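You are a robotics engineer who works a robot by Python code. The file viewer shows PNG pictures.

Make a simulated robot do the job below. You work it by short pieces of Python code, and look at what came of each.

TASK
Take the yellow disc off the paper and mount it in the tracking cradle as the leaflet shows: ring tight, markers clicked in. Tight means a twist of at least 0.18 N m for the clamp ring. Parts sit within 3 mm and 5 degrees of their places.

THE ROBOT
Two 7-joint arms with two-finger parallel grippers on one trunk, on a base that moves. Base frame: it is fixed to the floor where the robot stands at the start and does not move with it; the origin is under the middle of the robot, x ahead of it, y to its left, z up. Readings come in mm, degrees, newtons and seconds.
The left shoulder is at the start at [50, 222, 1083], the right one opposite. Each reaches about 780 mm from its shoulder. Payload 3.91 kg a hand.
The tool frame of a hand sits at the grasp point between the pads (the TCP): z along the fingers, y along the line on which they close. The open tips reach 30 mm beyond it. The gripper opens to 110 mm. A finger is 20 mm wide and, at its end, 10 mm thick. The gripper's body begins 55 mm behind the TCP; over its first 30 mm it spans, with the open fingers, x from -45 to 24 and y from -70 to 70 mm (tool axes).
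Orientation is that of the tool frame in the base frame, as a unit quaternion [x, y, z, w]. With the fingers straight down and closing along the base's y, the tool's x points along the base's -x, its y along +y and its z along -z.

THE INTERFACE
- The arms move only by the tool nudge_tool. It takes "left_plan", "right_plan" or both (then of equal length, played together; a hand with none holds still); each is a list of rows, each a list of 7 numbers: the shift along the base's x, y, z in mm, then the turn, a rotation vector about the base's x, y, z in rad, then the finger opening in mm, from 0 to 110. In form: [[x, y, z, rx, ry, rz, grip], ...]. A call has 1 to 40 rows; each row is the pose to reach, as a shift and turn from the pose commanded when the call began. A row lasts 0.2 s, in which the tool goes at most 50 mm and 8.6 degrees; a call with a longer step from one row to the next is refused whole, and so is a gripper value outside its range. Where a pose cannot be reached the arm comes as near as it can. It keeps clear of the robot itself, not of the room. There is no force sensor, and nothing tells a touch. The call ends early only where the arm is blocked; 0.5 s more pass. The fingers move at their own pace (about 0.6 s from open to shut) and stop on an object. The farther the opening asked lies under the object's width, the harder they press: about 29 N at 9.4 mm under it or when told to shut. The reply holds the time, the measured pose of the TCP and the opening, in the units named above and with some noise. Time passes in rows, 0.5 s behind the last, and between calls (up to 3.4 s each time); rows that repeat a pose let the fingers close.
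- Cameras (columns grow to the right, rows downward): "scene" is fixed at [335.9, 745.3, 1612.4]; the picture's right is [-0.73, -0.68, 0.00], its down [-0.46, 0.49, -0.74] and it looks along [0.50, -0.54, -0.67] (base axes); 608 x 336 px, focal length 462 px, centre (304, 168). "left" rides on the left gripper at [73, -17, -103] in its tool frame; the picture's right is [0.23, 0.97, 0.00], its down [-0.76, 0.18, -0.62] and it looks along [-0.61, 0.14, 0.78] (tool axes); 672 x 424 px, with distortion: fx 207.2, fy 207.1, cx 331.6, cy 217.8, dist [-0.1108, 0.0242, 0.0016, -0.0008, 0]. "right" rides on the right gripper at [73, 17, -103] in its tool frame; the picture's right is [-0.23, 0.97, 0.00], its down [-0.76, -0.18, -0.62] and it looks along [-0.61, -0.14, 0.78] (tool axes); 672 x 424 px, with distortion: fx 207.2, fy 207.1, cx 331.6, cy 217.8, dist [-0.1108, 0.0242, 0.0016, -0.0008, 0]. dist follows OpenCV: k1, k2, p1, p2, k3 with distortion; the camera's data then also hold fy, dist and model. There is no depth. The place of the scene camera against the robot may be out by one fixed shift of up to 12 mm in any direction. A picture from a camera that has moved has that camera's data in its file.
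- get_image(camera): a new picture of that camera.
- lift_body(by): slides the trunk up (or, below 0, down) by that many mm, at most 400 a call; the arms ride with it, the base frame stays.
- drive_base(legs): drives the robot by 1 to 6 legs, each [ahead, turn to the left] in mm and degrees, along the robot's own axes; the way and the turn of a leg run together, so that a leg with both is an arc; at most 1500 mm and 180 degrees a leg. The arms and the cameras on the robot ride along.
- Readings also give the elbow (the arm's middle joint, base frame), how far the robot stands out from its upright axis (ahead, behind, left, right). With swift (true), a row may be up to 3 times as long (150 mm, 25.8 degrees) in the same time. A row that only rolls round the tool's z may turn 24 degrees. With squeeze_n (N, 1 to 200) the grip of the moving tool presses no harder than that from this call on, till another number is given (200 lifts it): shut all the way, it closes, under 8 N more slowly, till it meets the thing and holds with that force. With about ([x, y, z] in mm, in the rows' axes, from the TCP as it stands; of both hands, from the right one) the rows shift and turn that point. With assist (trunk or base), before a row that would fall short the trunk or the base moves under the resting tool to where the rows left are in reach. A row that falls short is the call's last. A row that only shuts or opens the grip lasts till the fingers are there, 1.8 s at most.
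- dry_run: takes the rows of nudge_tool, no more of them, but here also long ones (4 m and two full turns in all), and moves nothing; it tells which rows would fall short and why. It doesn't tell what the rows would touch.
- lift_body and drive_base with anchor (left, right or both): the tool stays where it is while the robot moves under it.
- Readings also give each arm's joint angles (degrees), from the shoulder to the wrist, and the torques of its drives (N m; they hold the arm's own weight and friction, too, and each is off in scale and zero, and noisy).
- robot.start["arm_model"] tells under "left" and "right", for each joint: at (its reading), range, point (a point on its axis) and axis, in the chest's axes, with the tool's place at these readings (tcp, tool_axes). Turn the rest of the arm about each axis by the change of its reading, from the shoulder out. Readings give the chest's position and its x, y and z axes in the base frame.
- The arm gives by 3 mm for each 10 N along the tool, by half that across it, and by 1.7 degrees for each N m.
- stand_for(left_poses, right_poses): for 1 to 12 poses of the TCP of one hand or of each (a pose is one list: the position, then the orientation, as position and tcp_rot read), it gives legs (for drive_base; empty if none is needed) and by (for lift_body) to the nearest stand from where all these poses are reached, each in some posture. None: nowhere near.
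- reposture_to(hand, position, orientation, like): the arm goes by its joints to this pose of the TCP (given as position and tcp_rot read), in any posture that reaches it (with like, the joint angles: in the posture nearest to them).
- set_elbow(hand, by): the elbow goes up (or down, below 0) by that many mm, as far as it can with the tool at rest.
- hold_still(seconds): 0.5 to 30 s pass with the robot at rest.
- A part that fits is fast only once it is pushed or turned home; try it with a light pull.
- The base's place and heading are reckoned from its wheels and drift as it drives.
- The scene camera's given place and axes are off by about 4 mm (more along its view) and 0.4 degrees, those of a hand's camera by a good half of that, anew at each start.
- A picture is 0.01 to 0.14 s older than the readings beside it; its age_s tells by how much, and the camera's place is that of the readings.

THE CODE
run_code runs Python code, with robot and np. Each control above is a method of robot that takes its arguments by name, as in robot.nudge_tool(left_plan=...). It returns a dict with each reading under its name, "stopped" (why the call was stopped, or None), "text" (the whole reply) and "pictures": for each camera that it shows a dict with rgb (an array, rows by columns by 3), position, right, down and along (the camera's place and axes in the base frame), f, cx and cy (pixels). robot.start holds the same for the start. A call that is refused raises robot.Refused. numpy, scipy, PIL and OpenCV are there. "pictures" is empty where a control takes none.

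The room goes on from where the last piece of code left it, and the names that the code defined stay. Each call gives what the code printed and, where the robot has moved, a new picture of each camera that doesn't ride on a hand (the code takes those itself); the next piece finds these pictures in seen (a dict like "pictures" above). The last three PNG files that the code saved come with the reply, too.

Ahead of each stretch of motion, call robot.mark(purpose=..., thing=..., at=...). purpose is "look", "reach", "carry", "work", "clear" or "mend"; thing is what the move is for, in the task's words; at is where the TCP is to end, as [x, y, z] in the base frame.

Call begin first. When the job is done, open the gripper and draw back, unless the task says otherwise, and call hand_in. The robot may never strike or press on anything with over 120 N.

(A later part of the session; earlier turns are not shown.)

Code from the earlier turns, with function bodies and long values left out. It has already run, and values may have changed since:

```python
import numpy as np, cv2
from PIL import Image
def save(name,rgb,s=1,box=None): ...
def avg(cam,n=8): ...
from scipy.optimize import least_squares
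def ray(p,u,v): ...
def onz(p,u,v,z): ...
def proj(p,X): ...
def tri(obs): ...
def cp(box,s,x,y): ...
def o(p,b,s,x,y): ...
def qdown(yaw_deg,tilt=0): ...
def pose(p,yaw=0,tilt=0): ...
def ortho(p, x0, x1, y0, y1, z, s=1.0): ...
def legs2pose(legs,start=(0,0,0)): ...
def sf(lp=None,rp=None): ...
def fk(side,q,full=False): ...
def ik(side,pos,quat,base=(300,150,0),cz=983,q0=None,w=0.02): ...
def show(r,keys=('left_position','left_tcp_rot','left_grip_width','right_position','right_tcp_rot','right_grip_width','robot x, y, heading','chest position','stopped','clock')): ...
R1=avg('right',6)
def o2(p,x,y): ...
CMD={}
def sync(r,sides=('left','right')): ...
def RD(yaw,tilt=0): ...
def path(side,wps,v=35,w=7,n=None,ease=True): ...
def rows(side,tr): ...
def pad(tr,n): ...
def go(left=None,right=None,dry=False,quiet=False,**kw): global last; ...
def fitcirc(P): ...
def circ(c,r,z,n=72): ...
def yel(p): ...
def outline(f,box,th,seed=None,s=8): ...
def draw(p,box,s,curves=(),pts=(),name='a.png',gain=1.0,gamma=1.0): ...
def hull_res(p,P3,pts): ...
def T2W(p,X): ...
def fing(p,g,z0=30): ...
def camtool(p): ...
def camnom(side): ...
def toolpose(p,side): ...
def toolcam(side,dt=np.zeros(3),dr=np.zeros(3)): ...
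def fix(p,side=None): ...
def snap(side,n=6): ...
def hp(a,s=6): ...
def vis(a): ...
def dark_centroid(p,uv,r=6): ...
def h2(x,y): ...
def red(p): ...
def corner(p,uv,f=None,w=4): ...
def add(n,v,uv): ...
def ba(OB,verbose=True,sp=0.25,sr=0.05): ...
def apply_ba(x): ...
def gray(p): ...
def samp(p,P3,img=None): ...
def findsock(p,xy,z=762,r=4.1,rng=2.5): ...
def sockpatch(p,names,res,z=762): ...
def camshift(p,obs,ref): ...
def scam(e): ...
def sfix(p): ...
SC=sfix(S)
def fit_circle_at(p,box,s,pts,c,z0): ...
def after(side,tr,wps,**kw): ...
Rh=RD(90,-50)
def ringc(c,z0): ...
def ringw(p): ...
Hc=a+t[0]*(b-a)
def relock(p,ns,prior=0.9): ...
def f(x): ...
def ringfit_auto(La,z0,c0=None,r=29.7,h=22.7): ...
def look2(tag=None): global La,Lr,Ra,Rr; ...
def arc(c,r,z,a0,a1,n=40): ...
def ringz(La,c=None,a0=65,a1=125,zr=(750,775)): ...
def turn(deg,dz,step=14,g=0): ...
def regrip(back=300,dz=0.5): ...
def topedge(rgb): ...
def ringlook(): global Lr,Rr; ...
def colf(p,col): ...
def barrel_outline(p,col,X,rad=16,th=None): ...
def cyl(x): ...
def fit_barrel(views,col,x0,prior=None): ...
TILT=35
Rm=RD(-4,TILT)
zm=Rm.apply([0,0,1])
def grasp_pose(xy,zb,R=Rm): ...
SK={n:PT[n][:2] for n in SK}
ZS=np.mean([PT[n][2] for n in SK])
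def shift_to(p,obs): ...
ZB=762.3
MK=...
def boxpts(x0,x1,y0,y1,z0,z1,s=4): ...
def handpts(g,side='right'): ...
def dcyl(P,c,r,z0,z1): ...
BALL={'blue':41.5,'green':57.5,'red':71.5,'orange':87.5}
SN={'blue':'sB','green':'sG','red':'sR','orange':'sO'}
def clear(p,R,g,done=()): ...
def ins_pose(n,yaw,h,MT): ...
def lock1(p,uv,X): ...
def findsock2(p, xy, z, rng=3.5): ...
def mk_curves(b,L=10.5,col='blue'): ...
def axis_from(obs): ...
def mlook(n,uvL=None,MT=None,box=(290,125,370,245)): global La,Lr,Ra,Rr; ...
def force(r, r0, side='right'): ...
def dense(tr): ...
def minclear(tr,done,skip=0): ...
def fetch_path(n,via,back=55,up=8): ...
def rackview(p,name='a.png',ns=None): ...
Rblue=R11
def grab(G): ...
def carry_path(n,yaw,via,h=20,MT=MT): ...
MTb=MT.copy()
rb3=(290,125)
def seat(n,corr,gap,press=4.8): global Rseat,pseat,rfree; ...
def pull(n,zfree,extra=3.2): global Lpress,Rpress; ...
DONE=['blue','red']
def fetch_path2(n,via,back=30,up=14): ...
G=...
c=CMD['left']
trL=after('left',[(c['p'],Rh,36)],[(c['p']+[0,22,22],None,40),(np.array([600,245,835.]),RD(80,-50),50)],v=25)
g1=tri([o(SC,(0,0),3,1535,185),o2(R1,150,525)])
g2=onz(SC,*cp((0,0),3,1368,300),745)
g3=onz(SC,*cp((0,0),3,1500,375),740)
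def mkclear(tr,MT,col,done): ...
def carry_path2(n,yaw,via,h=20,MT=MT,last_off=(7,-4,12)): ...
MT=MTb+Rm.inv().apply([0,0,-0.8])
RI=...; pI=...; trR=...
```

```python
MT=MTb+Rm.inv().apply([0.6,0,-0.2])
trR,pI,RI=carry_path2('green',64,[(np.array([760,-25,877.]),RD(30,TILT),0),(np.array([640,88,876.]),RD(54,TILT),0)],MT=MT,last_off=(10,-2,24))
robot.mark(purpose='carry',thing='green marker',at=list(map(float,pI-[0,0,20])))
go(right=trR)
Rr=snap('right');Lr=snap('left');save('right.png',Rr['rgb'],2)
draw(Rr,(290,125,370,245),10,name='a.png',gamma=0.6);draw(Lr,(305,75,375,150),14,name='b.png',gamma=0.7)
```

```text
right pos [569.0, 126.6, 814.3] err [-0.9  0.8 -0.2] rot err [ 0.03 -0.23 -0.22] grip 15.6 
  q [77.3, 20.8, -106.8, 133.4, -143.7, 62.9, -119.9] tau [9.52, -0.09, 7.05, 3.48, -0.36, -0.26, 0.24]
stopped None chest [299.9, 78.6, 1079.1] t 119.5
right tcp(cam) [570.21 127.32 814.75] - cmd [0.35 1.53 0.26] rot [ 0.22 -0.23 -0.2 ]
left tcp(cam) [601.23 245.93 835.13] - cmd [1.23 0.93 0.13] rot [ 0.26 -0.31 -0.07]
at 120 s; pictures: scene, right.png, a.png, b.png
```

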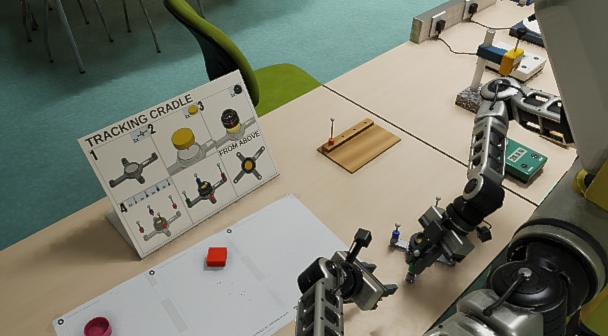

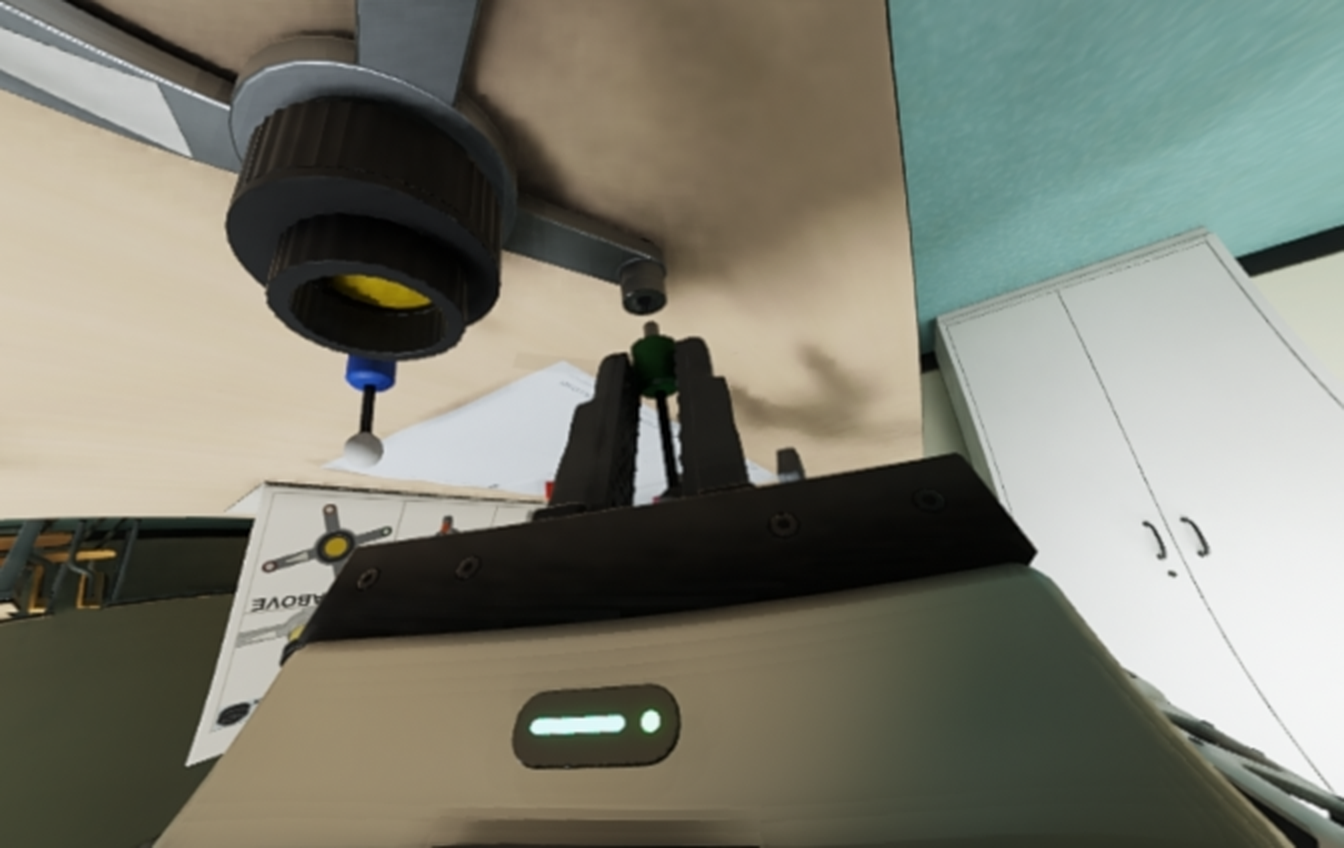

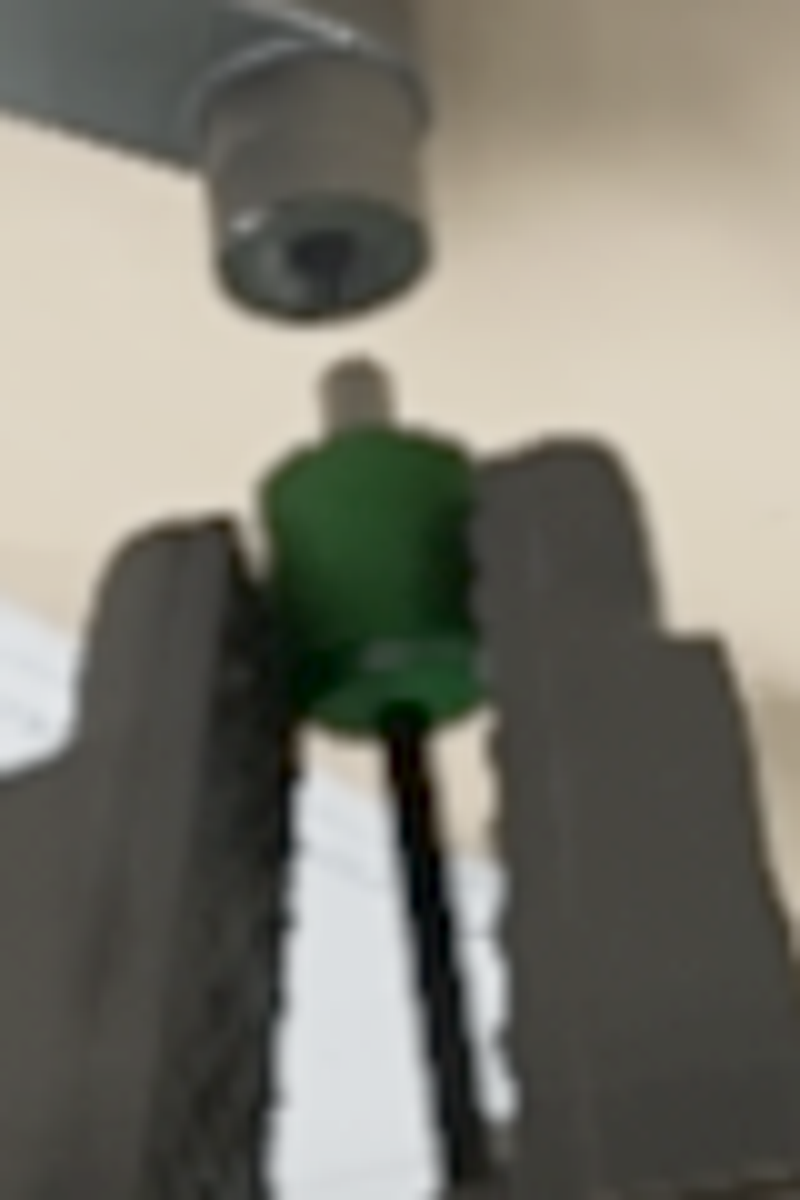

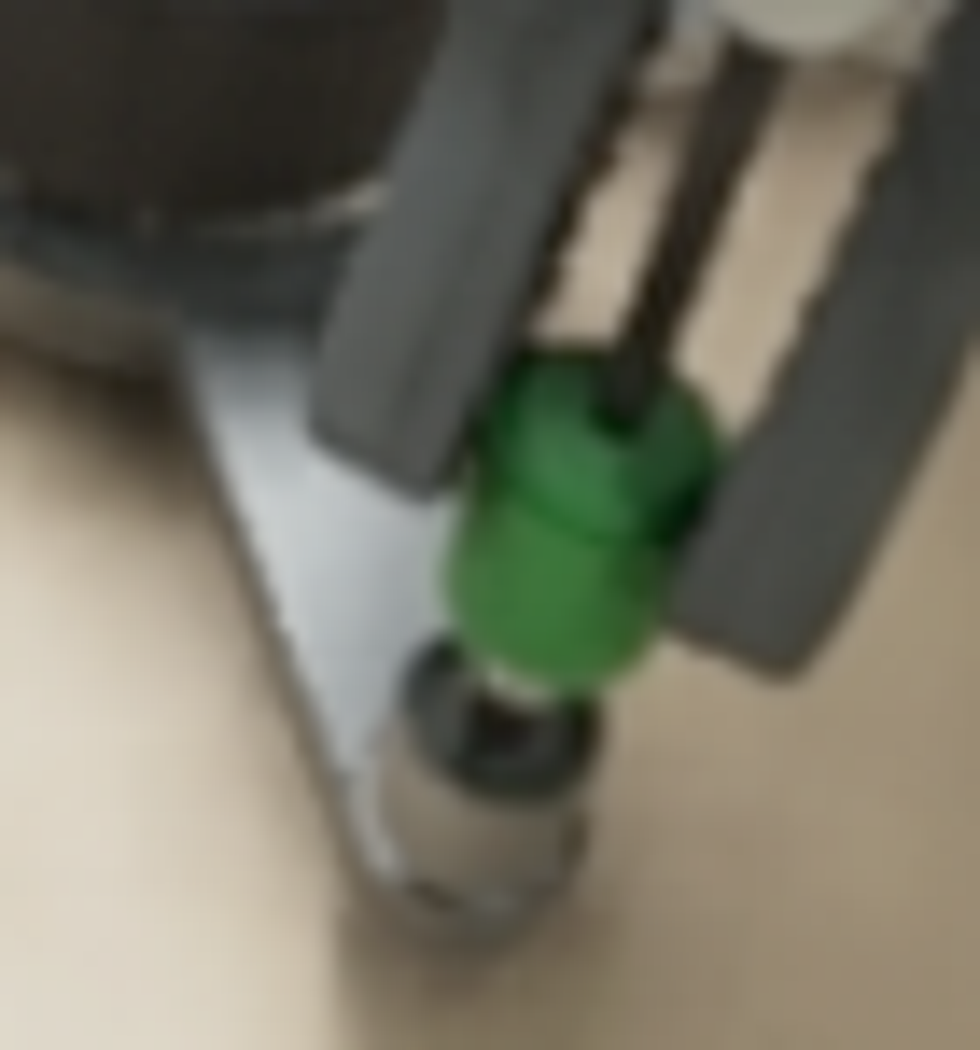

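```python
X=np.r_[SK['sG'],ZS];lb4=(305,75)
Ra=lock1(Rr,cp(rb3,10,324,258),X);La=lock1(Lr,cp(lb4,14,502,712),X)
print('from tool model',T2W(Ra,MT)-X)
def fit_base(E,b0):
    def f(b): return np.array([np.linalg.norm(onz(p,*cp(bx,s_,*q),b[2]+h)[:2]-b[:2])-r_ for p,bx,s_,h,r_,pts in E for q in pts])
    s=least_squares(f,b0);print('res',s.fun.round(2));return s.x
b=fit_base([(Ra,rb3,10,0,8.2,[(260,495),(300,450),(370,425),(440,433)]),(La,lb4,14,0,8.2,[(445,570),(470,645),(520,680),(580,693),(640,660)])],T2W(Ra,MT))
print('fit',b-X)
draw(Ra,(290,125,370,245),10,mk_curves(b,10,'green')+[circ(X,8.3,ZS),circ(X,4.3,ZS)],name='a.png',gamma=0.6)
draw(La,(305,75,375,150),14,mk_curves(b,10,'green')+[circ(X,8.3,ZS),circ(X,4.3,ZS)],name='b.png',gamma=0.7)
```

```text
lock shift [-0.7  -0.22 -0.83]
 lock shift [-0.72  0.7  -0.32]
from tool model [-0.17791415  1.41047782 19.50611722]
res [ 0.06 -0.23  0.31 -0.17 -0.21 -0.02 -0.02  0.23 -0.33]
fit [ 0.15377373  2.61431777 18.44495511]
at 120 s; pictures: a.png, b.png
```

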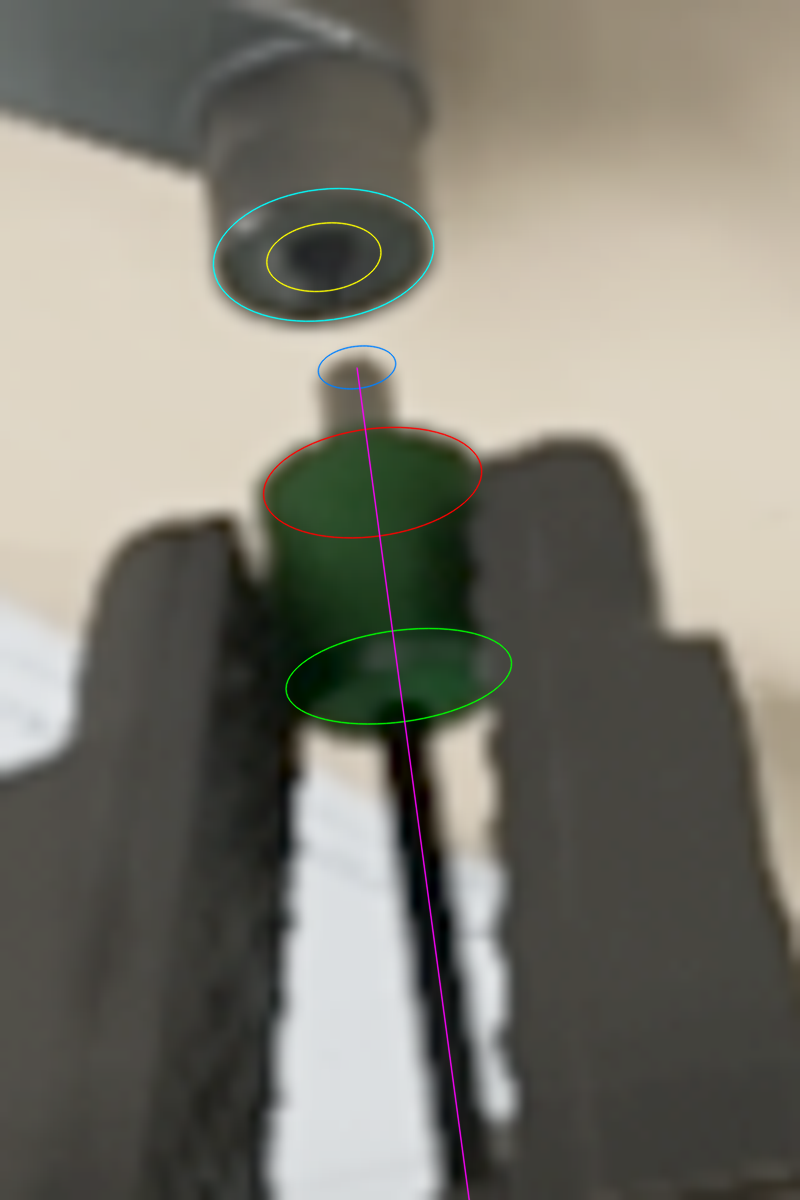

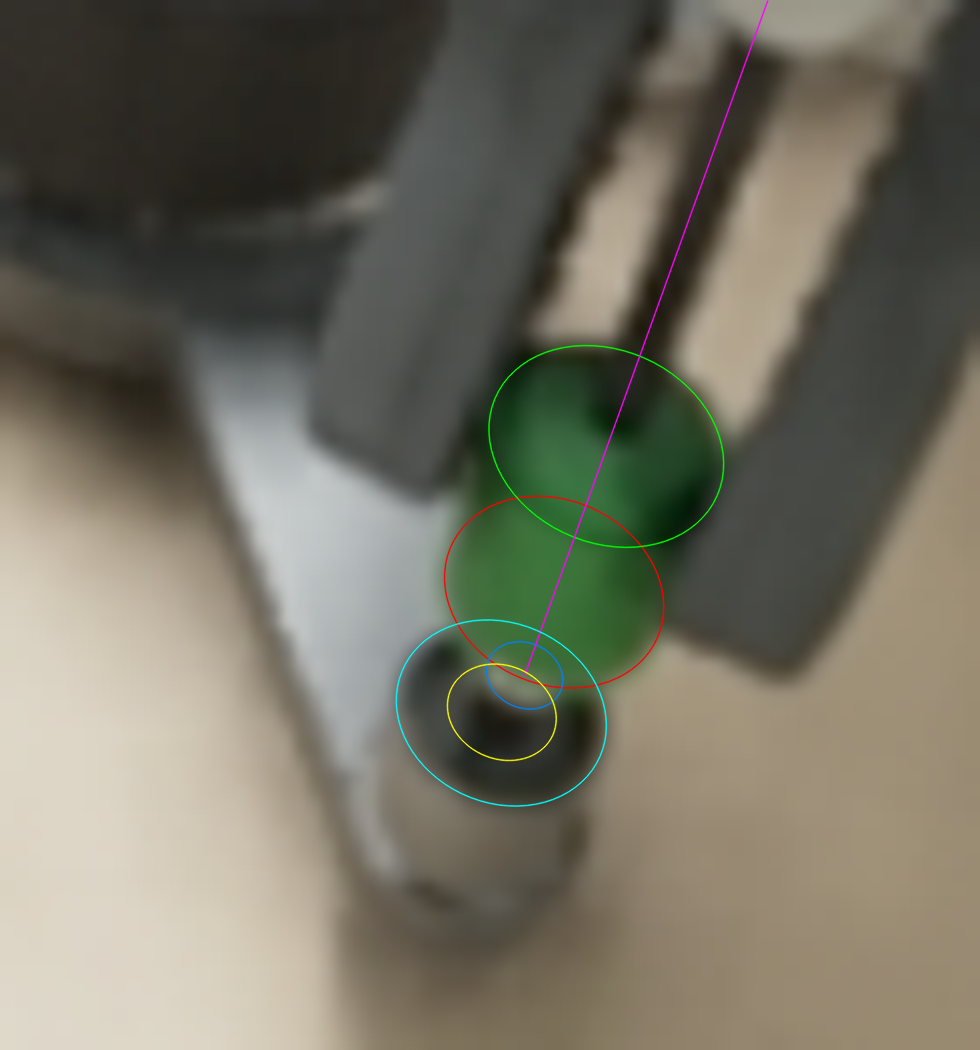

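```python
seat('green',[0.1,-2.0],19.0,press=4.3)
```

```text
right pos [569.3, 124.8, 801.7] err [-0.7  1.   0.7] rot err [ 0.06 -0.08 -0.17] grip 15.6 
  q [75.8, 21.5, -108.3, 132.6, -146.1, 61.7, -120.2] tau [9.22, 1.14, 6.48, 2.88, -0.41, -0.04, 0.17]
stopped None chest [299.9, 78.7, 1079.1] t 120.7
entry force [ 1.1 -0.2 -1.7]
right tcp(cam) [569.39 123.66 801.89] - cmd [-0.57 -0.12  0.9 ] rot [ 0.16 -0.18 -0.21]
left tcp(cam) [601.13 246.03 835.13] - cmd [1.13 1.03 0.13] rot [ 0.26 -0.31 -0.06]
base (by readings) [-0.33 -2.06  7.46]
right pos [568.9, 124.2, 796.8] err [-1.1  0.4  5.6] rot err [ 0.73 -0.39  0.07] grip 15.6 
  q [74.8, 21.8, -109.0, 132.1, -148.0, 61.0, -120.2] tau [6.33, 1.86, 1.9, 1.03, 0.51, 0.59, 0.23]
stopped None chest [300.7, 78.0, 1080.0] t 121.9
press force [  0.4   1.5 -13. ]
right tcp(cam) [569.46 124.6  795.81] - cmd [-0.5   0.81  4.62] rot [ 0.75 -0.51 -0.12]
left tcp(cam) [600.82 245.85 835.21] - cmd [0.82 0.85 0.21] rot [ 0.27 -0.35 -0.06]
base (by readings) [-0.09 -0.78  1.54]
at 122 s; pictures: scene, a.png, b.png
```

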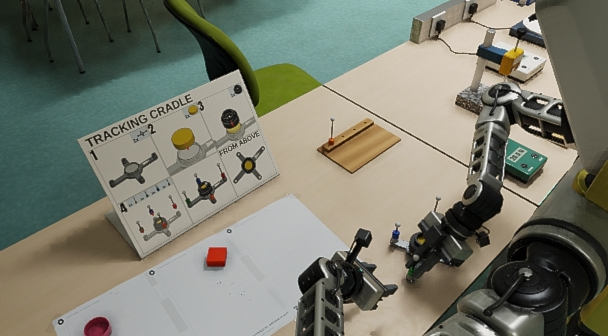

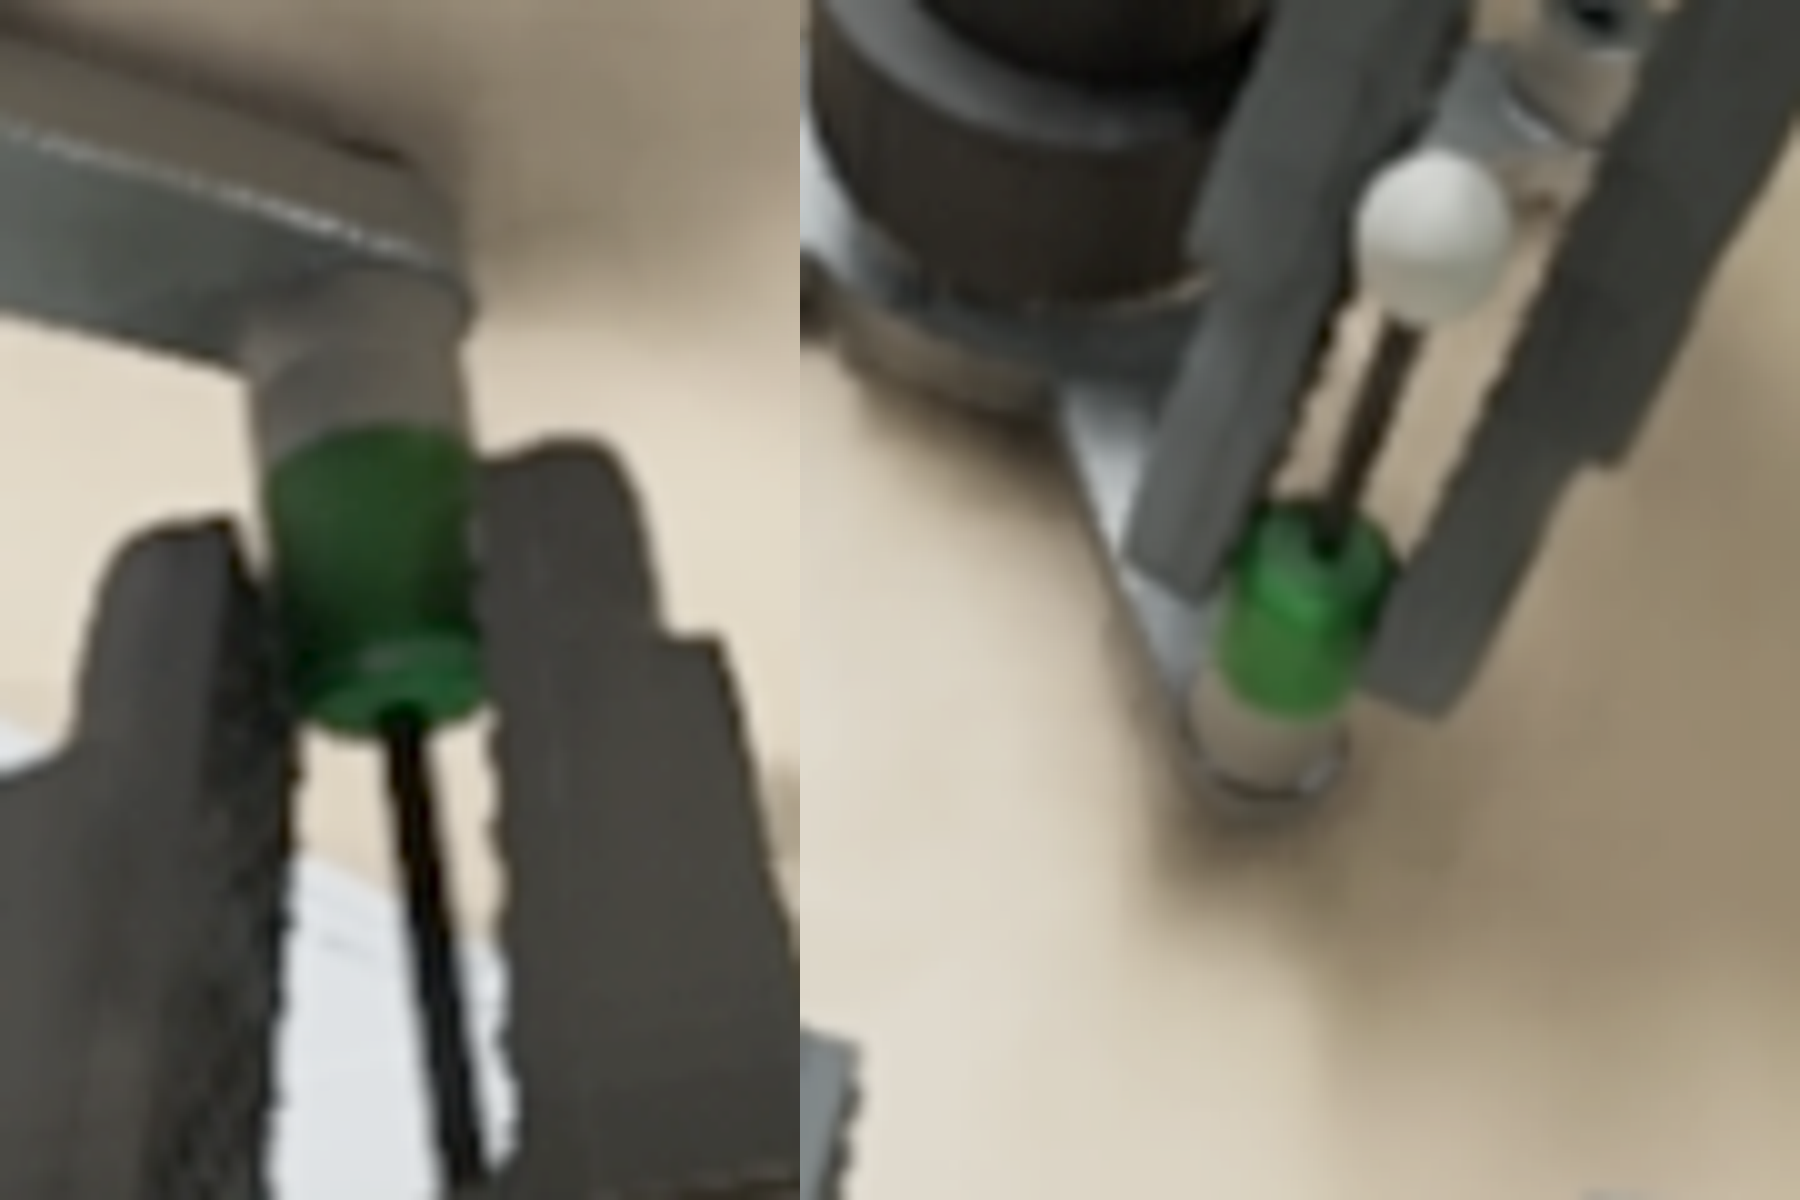

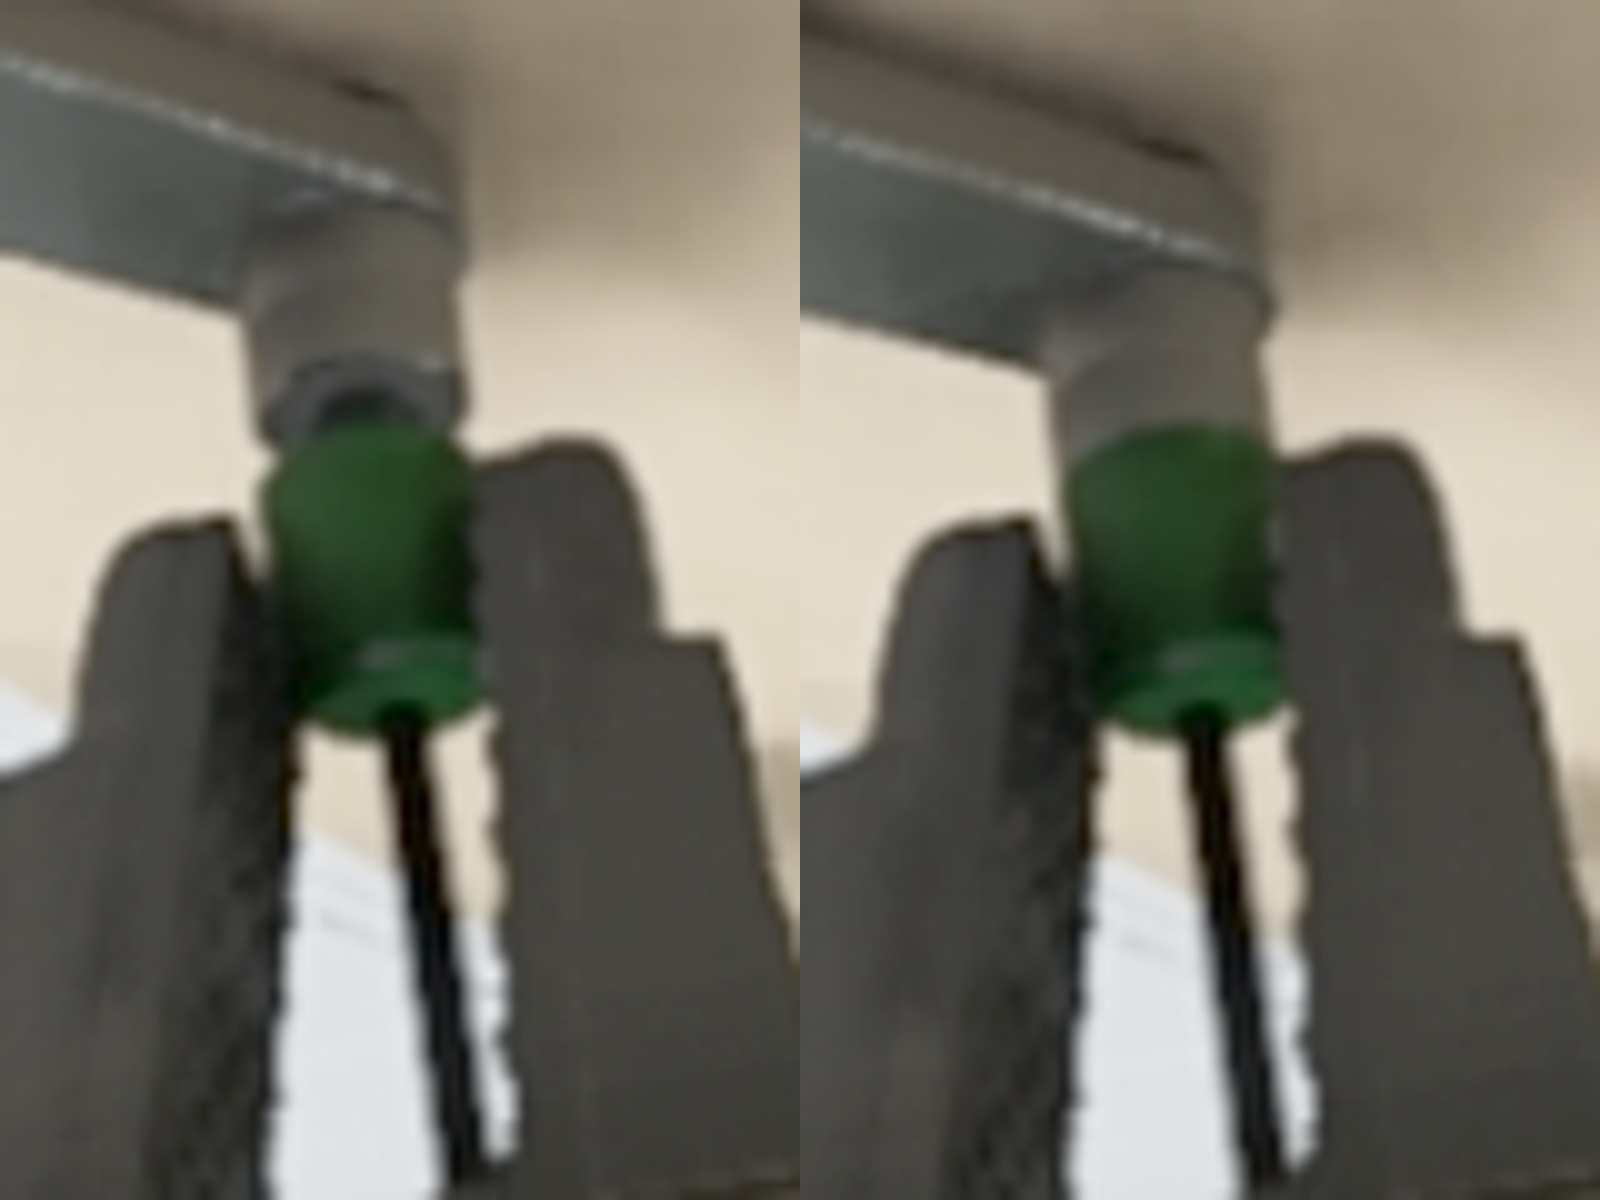

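```python
pull('green',5.2,3.0)
```

```text
right pos [568.8, 123.8, 797.7] err [-1.2  0.  -1.1] rot err [-0.21  0.01  0.02] grip 17.1 
  q [75.6, 21.2, -108.7, 132.0, -146.0, 61.6, -120.5] tau [10.82, 0.46, 8.47, 4.14, -0.63, -0.37, 0.21]
stopped None chest [302.0, 77.9, 1079.4] t 123.2
pull force [-1.3 -1.6  7. ]
right tcp(cam) [570.2  123.86 797.71] - cmd [ 0.24  0.08 -1.09] rot [-0.33  0.02 -0.07]
left tcp(cam) [601.33 245.92 835.33] - cmd [1.33 0.92 0.33] rot [ 0.25 -0.31 -0.06]
base (by readings) [ 0.34 -2.11  3.14]
at 123 s; pictures: scene, a.png, b.png
```

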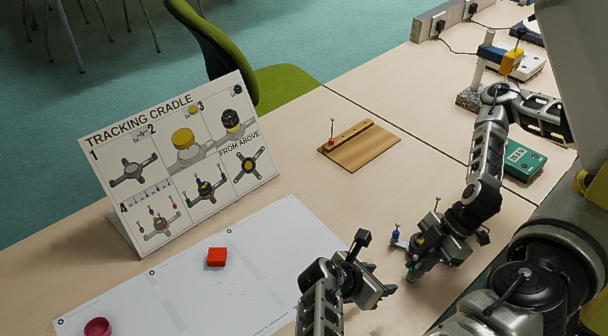

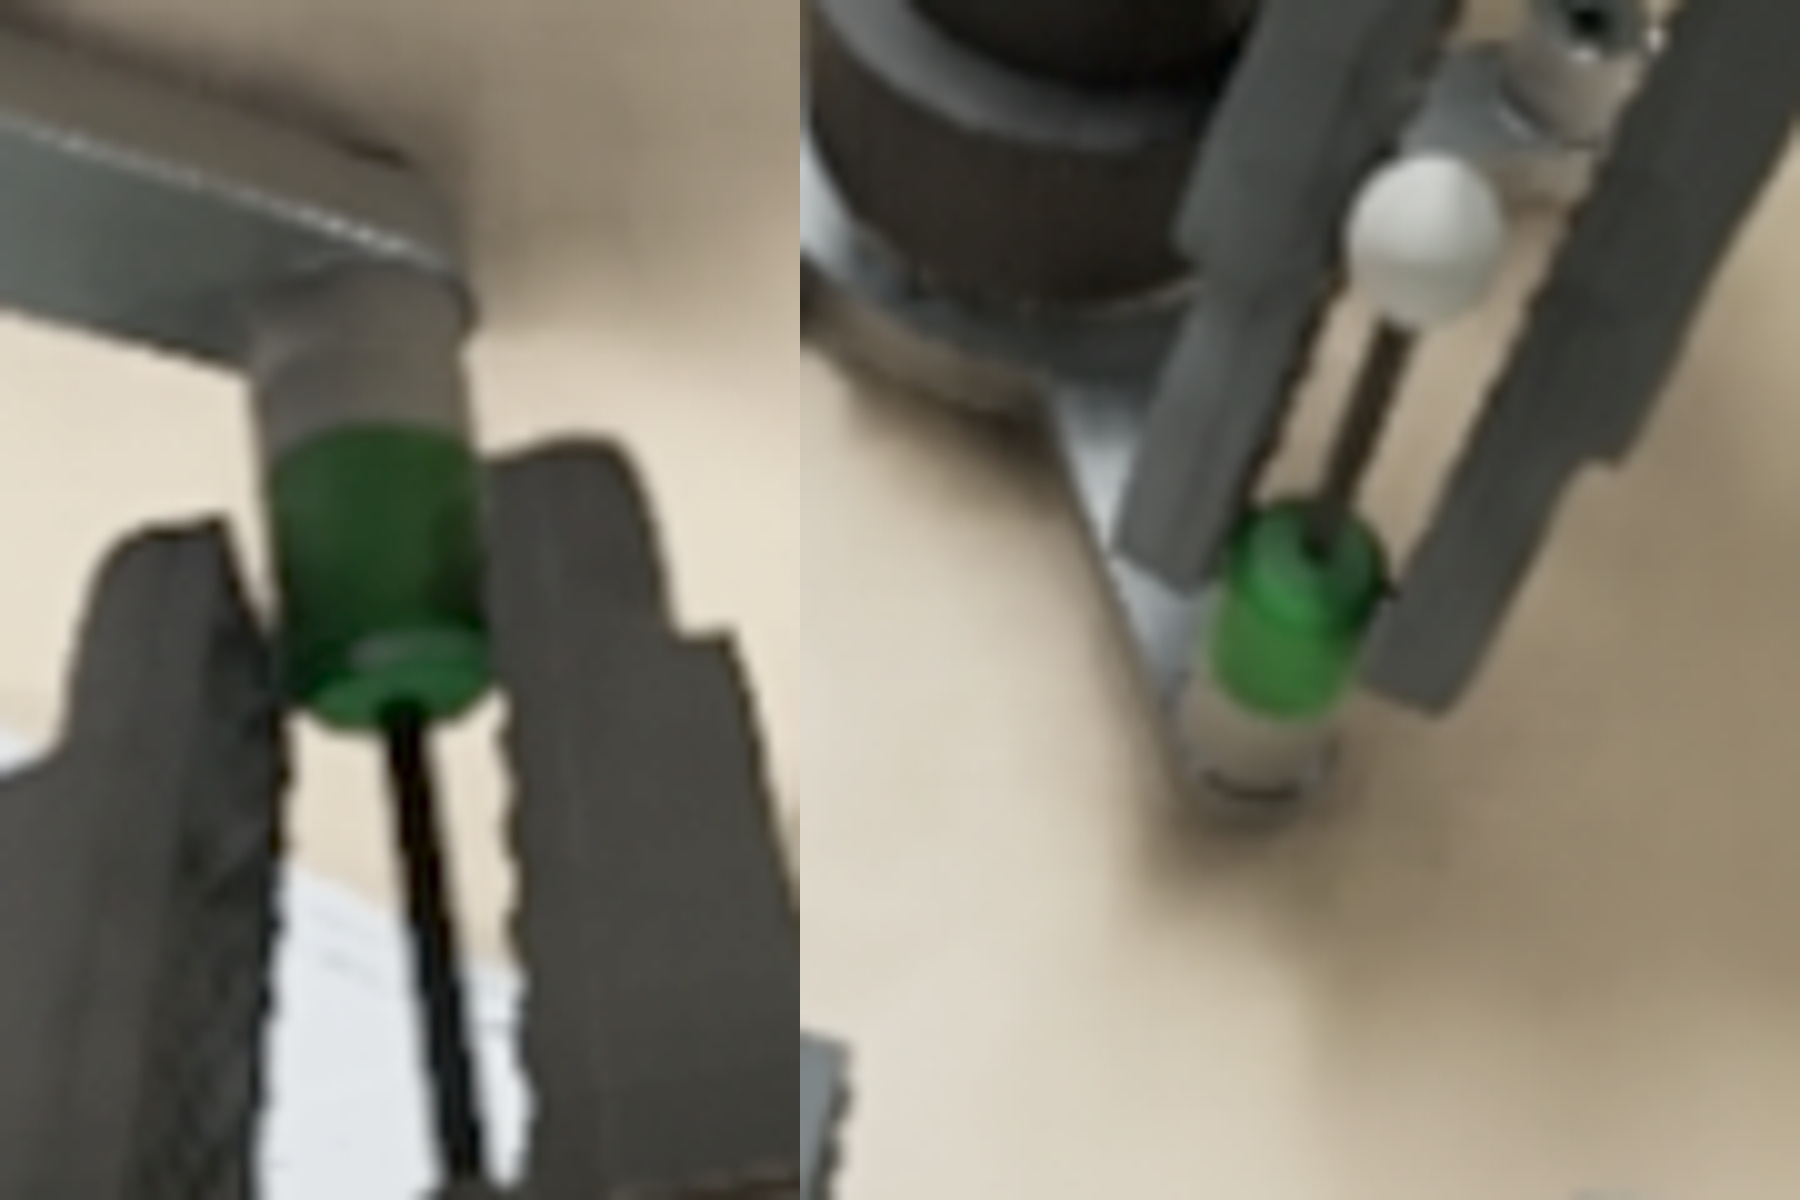

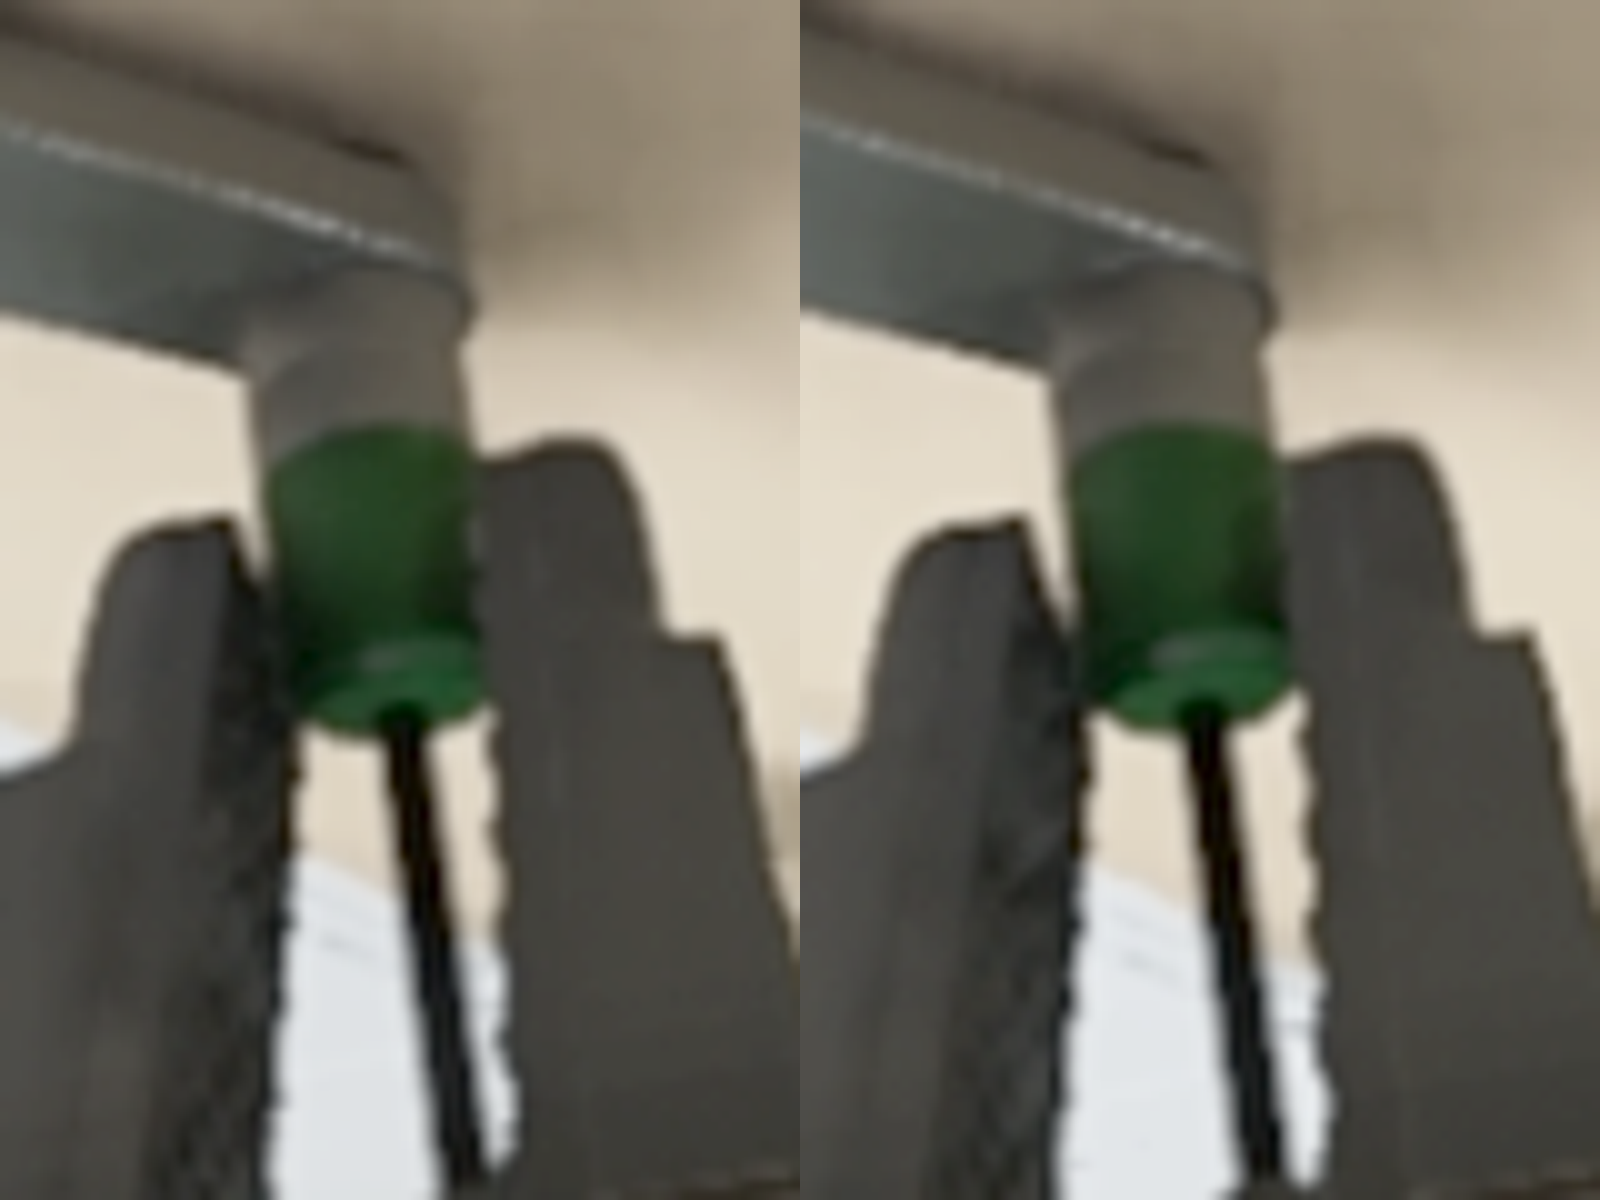

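```python
DONE=['blue','red','green']
c=CMD['right']
G=grasp_pose(MK['orange'],ZB)+[0.6,0,0.0];pre=G-zm*22+[0,0,2]
trR=after('right',[(c['p'],c['R'],30)],[(c['p']+[0,0,68],None,30),(np.array([640,92,882.]),RD(54,TILT),30),(np.array([790,-15,875.]),RD(26,TILT),30),(pre+[-35,3,22],Rm,30),(pre,Rm,30)],v=40)
print(len(trR),minclear(trR,DONE),[clear(p,R,g,DONE)['green'] for p,R,g in trR[:9]])
r=go(right=trR+[(G,Rm,30)],dry=True)
P=Rm.apply(handpts(16))+G;P=P[(Rm.inv().apply(P-G)[:,2]<=-55)];print('ball to body',np.linalg.norm(P-np.r_[MK['orange'],ZB+88],axis=1).min()-6)
if 'every row is in reach' in r['text']:
    robot.mark(purpose='reach',thing='orange marker',at=list(map(float,G)))
    go(right=trR,squeeze_n=28)
    Rr=snap('right');Lr=snap('left');rackview(Rr);save('left.png',Lr['rgb'],2)
```

```text
19 {'ring': 19.7, 'blue': 41.2, 'red': 54.8, 'green': 6.7} [6.7, 7.1, 9.0, 9.4, 16.0, 29.6, 66.0, 99.1, 121.3]
every row is in reach
ball to body 11.008088359432495
right pos [970.7, -82.8, 814.0] err [-0.9  0.7 -1. ] rot err [-0.17  0.2  -0.02] grip 29.8 
  q [80.9, 20.0, -96.0, 58.3, -120.9, 53.9, -126.1] tau [16.41, 0.73, 6.96, 1.23, -0.32, -0.49, 0.2]
stopped None chest [301.9, 77.9, 1079.0] t 127.7
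right tcp(cam) [972.4  -85.15 813.7 ] - cmd [ 0.8  -1.65 -1.3 ] rot [-0.05  0.01  0.02]
left tcp(cam) [601.14 245.94 835.12] - cmd [1.14 0.94 0.12] rot [ 0.26 -0.31 -0.07]
at 128 s; pictures: scene, a.png, left.png
```

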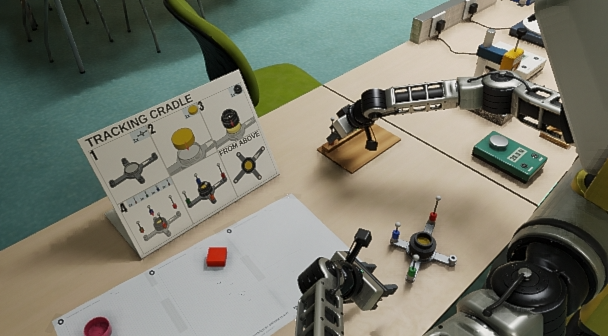

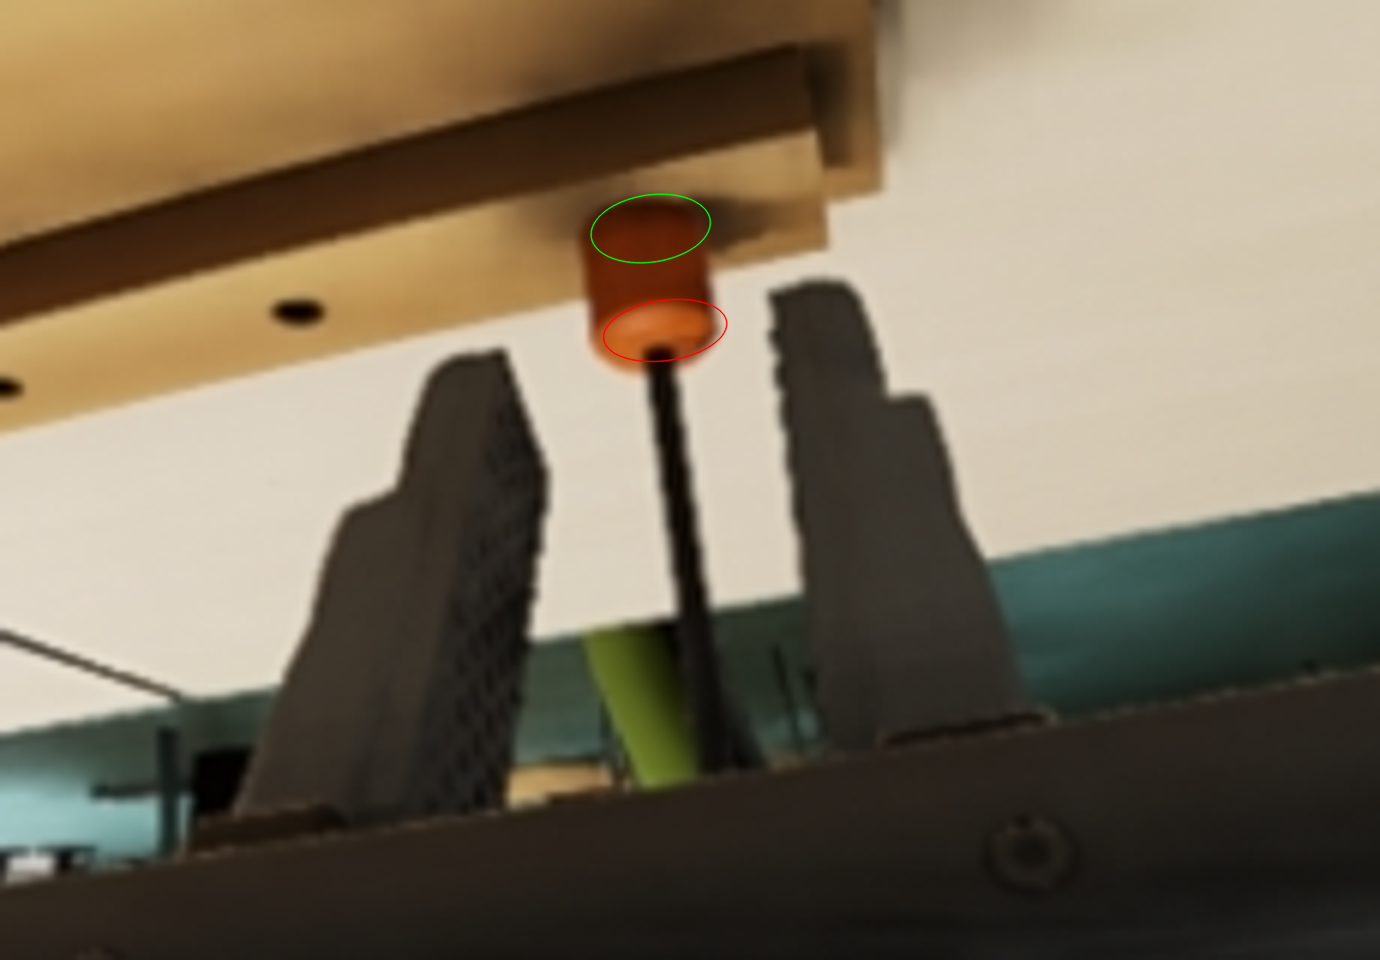

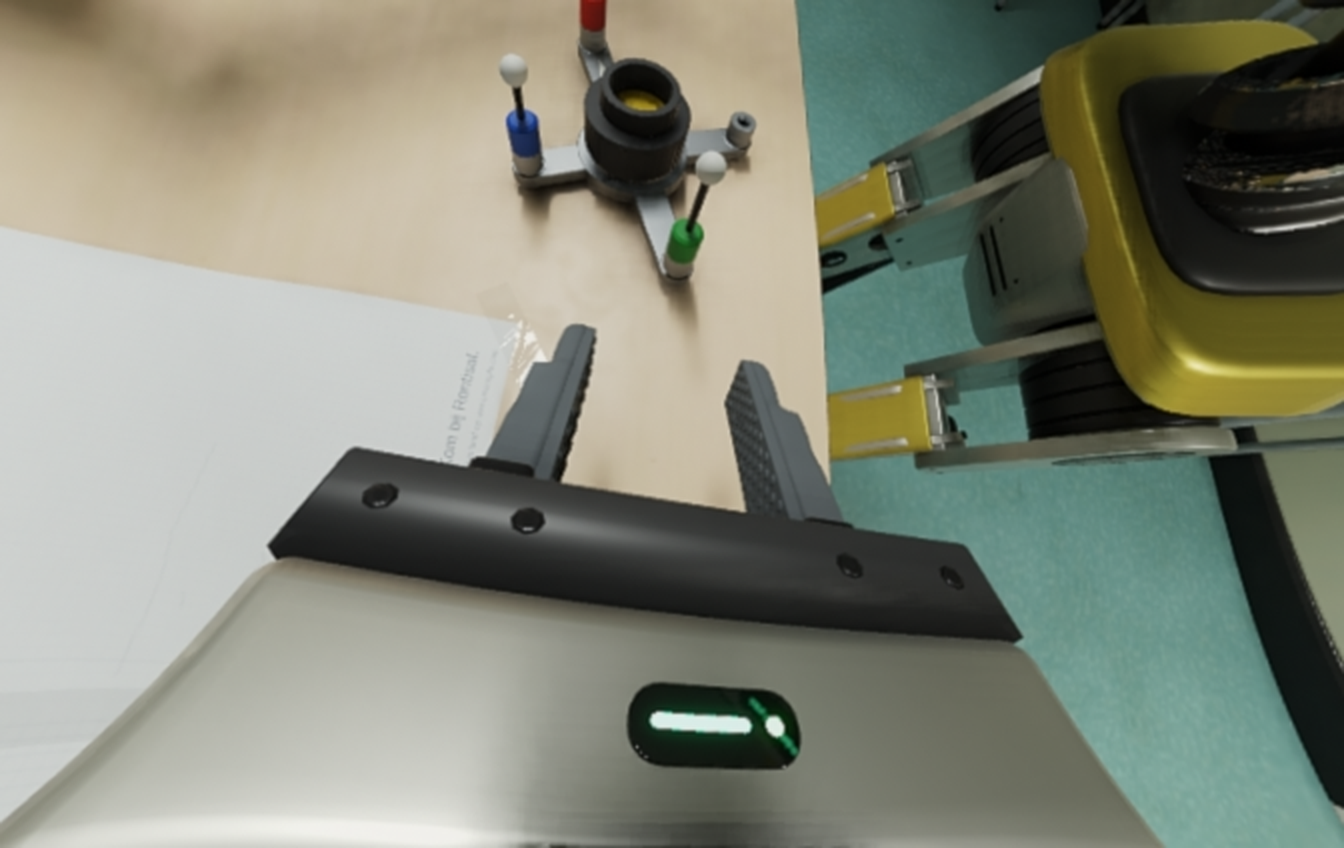

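```python
Rg_=grab(G+[0,0.2,0.8])
Image.fromarray(np.hstack([draw(q,(290,145,370,255),10,name=None,gamma=0.6) for q in (Rblue,Rg_)])).save('a.png')
for yw in (55,65,75):
    pI,RI=ins_pose('orange',yw,0,MTb)
    print(yw,clear(pI,RI,28,DONE),[ik('right',pI+d,RI.as_quat(),(192,80,-1.04),1079,np.array([77,40,-105,133,-140,55,-130.]))[:2] for d in ([0,0,0],[20,-70,50])])
```

```text
right pos [982.9, -84.6, 795.8] err [-1.3 -0.4  0. ] rot err [-0.2   0.2   0.09] grip 15.8 
  q [78.8, 16.4, -95.8, 50.3, -119.5, 50.7, -129.9] tau [17.2, -0.17, 6.55, 1.56, -0.26, -0.41, 0.25]
stopped None chest [301.9, 77.9, 1079.0] t 129.9
right tcp(cam) [985.69 -84.7  794.6 ] - cmd [ 1.5  -0.52 -1.19] rot [-0.09  0.22  0.11]
55 {'ring': 18.3, 'blue': 103.0, 'red': 48.2, 'green': 88.4} [(array([  75.7,   44.8, -106.8,  133.2, -142.2,   51.7, -131.9]), np.float64(0.0)), (array([  85.4,   62. , -104.8,  136.3, -121. ,   46.5, -152.4]), np.float64(0.0))]
65 {'ring': 15.7, 'blue': 101.0, 'red': 41.8, 'green': 91.2} [(array([  80.4,   45.9, -110.3,  130.4, -132.5,   43.1, -146.7]), np.float64(0.0)), (array([  87.6,   62.6, -106.1,  132.5, -108.1,   42.7, -172. ]), np.float64(0.0))]
75 {'ring': 14.3, 'blue': 99.9, 'red': 34.4, 'green': 88.9} [(array([  83.6,   46.1, -112.2,  126.9, -119. ,   37.4, -165.9]), np.float64(0.0)), (array([ 121.5,   45.2, -147. ,  130.8, -102.2,   16.4, -172. ]), np.float64(10.5))]
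at 130 s; pictures: scene, a.png
```

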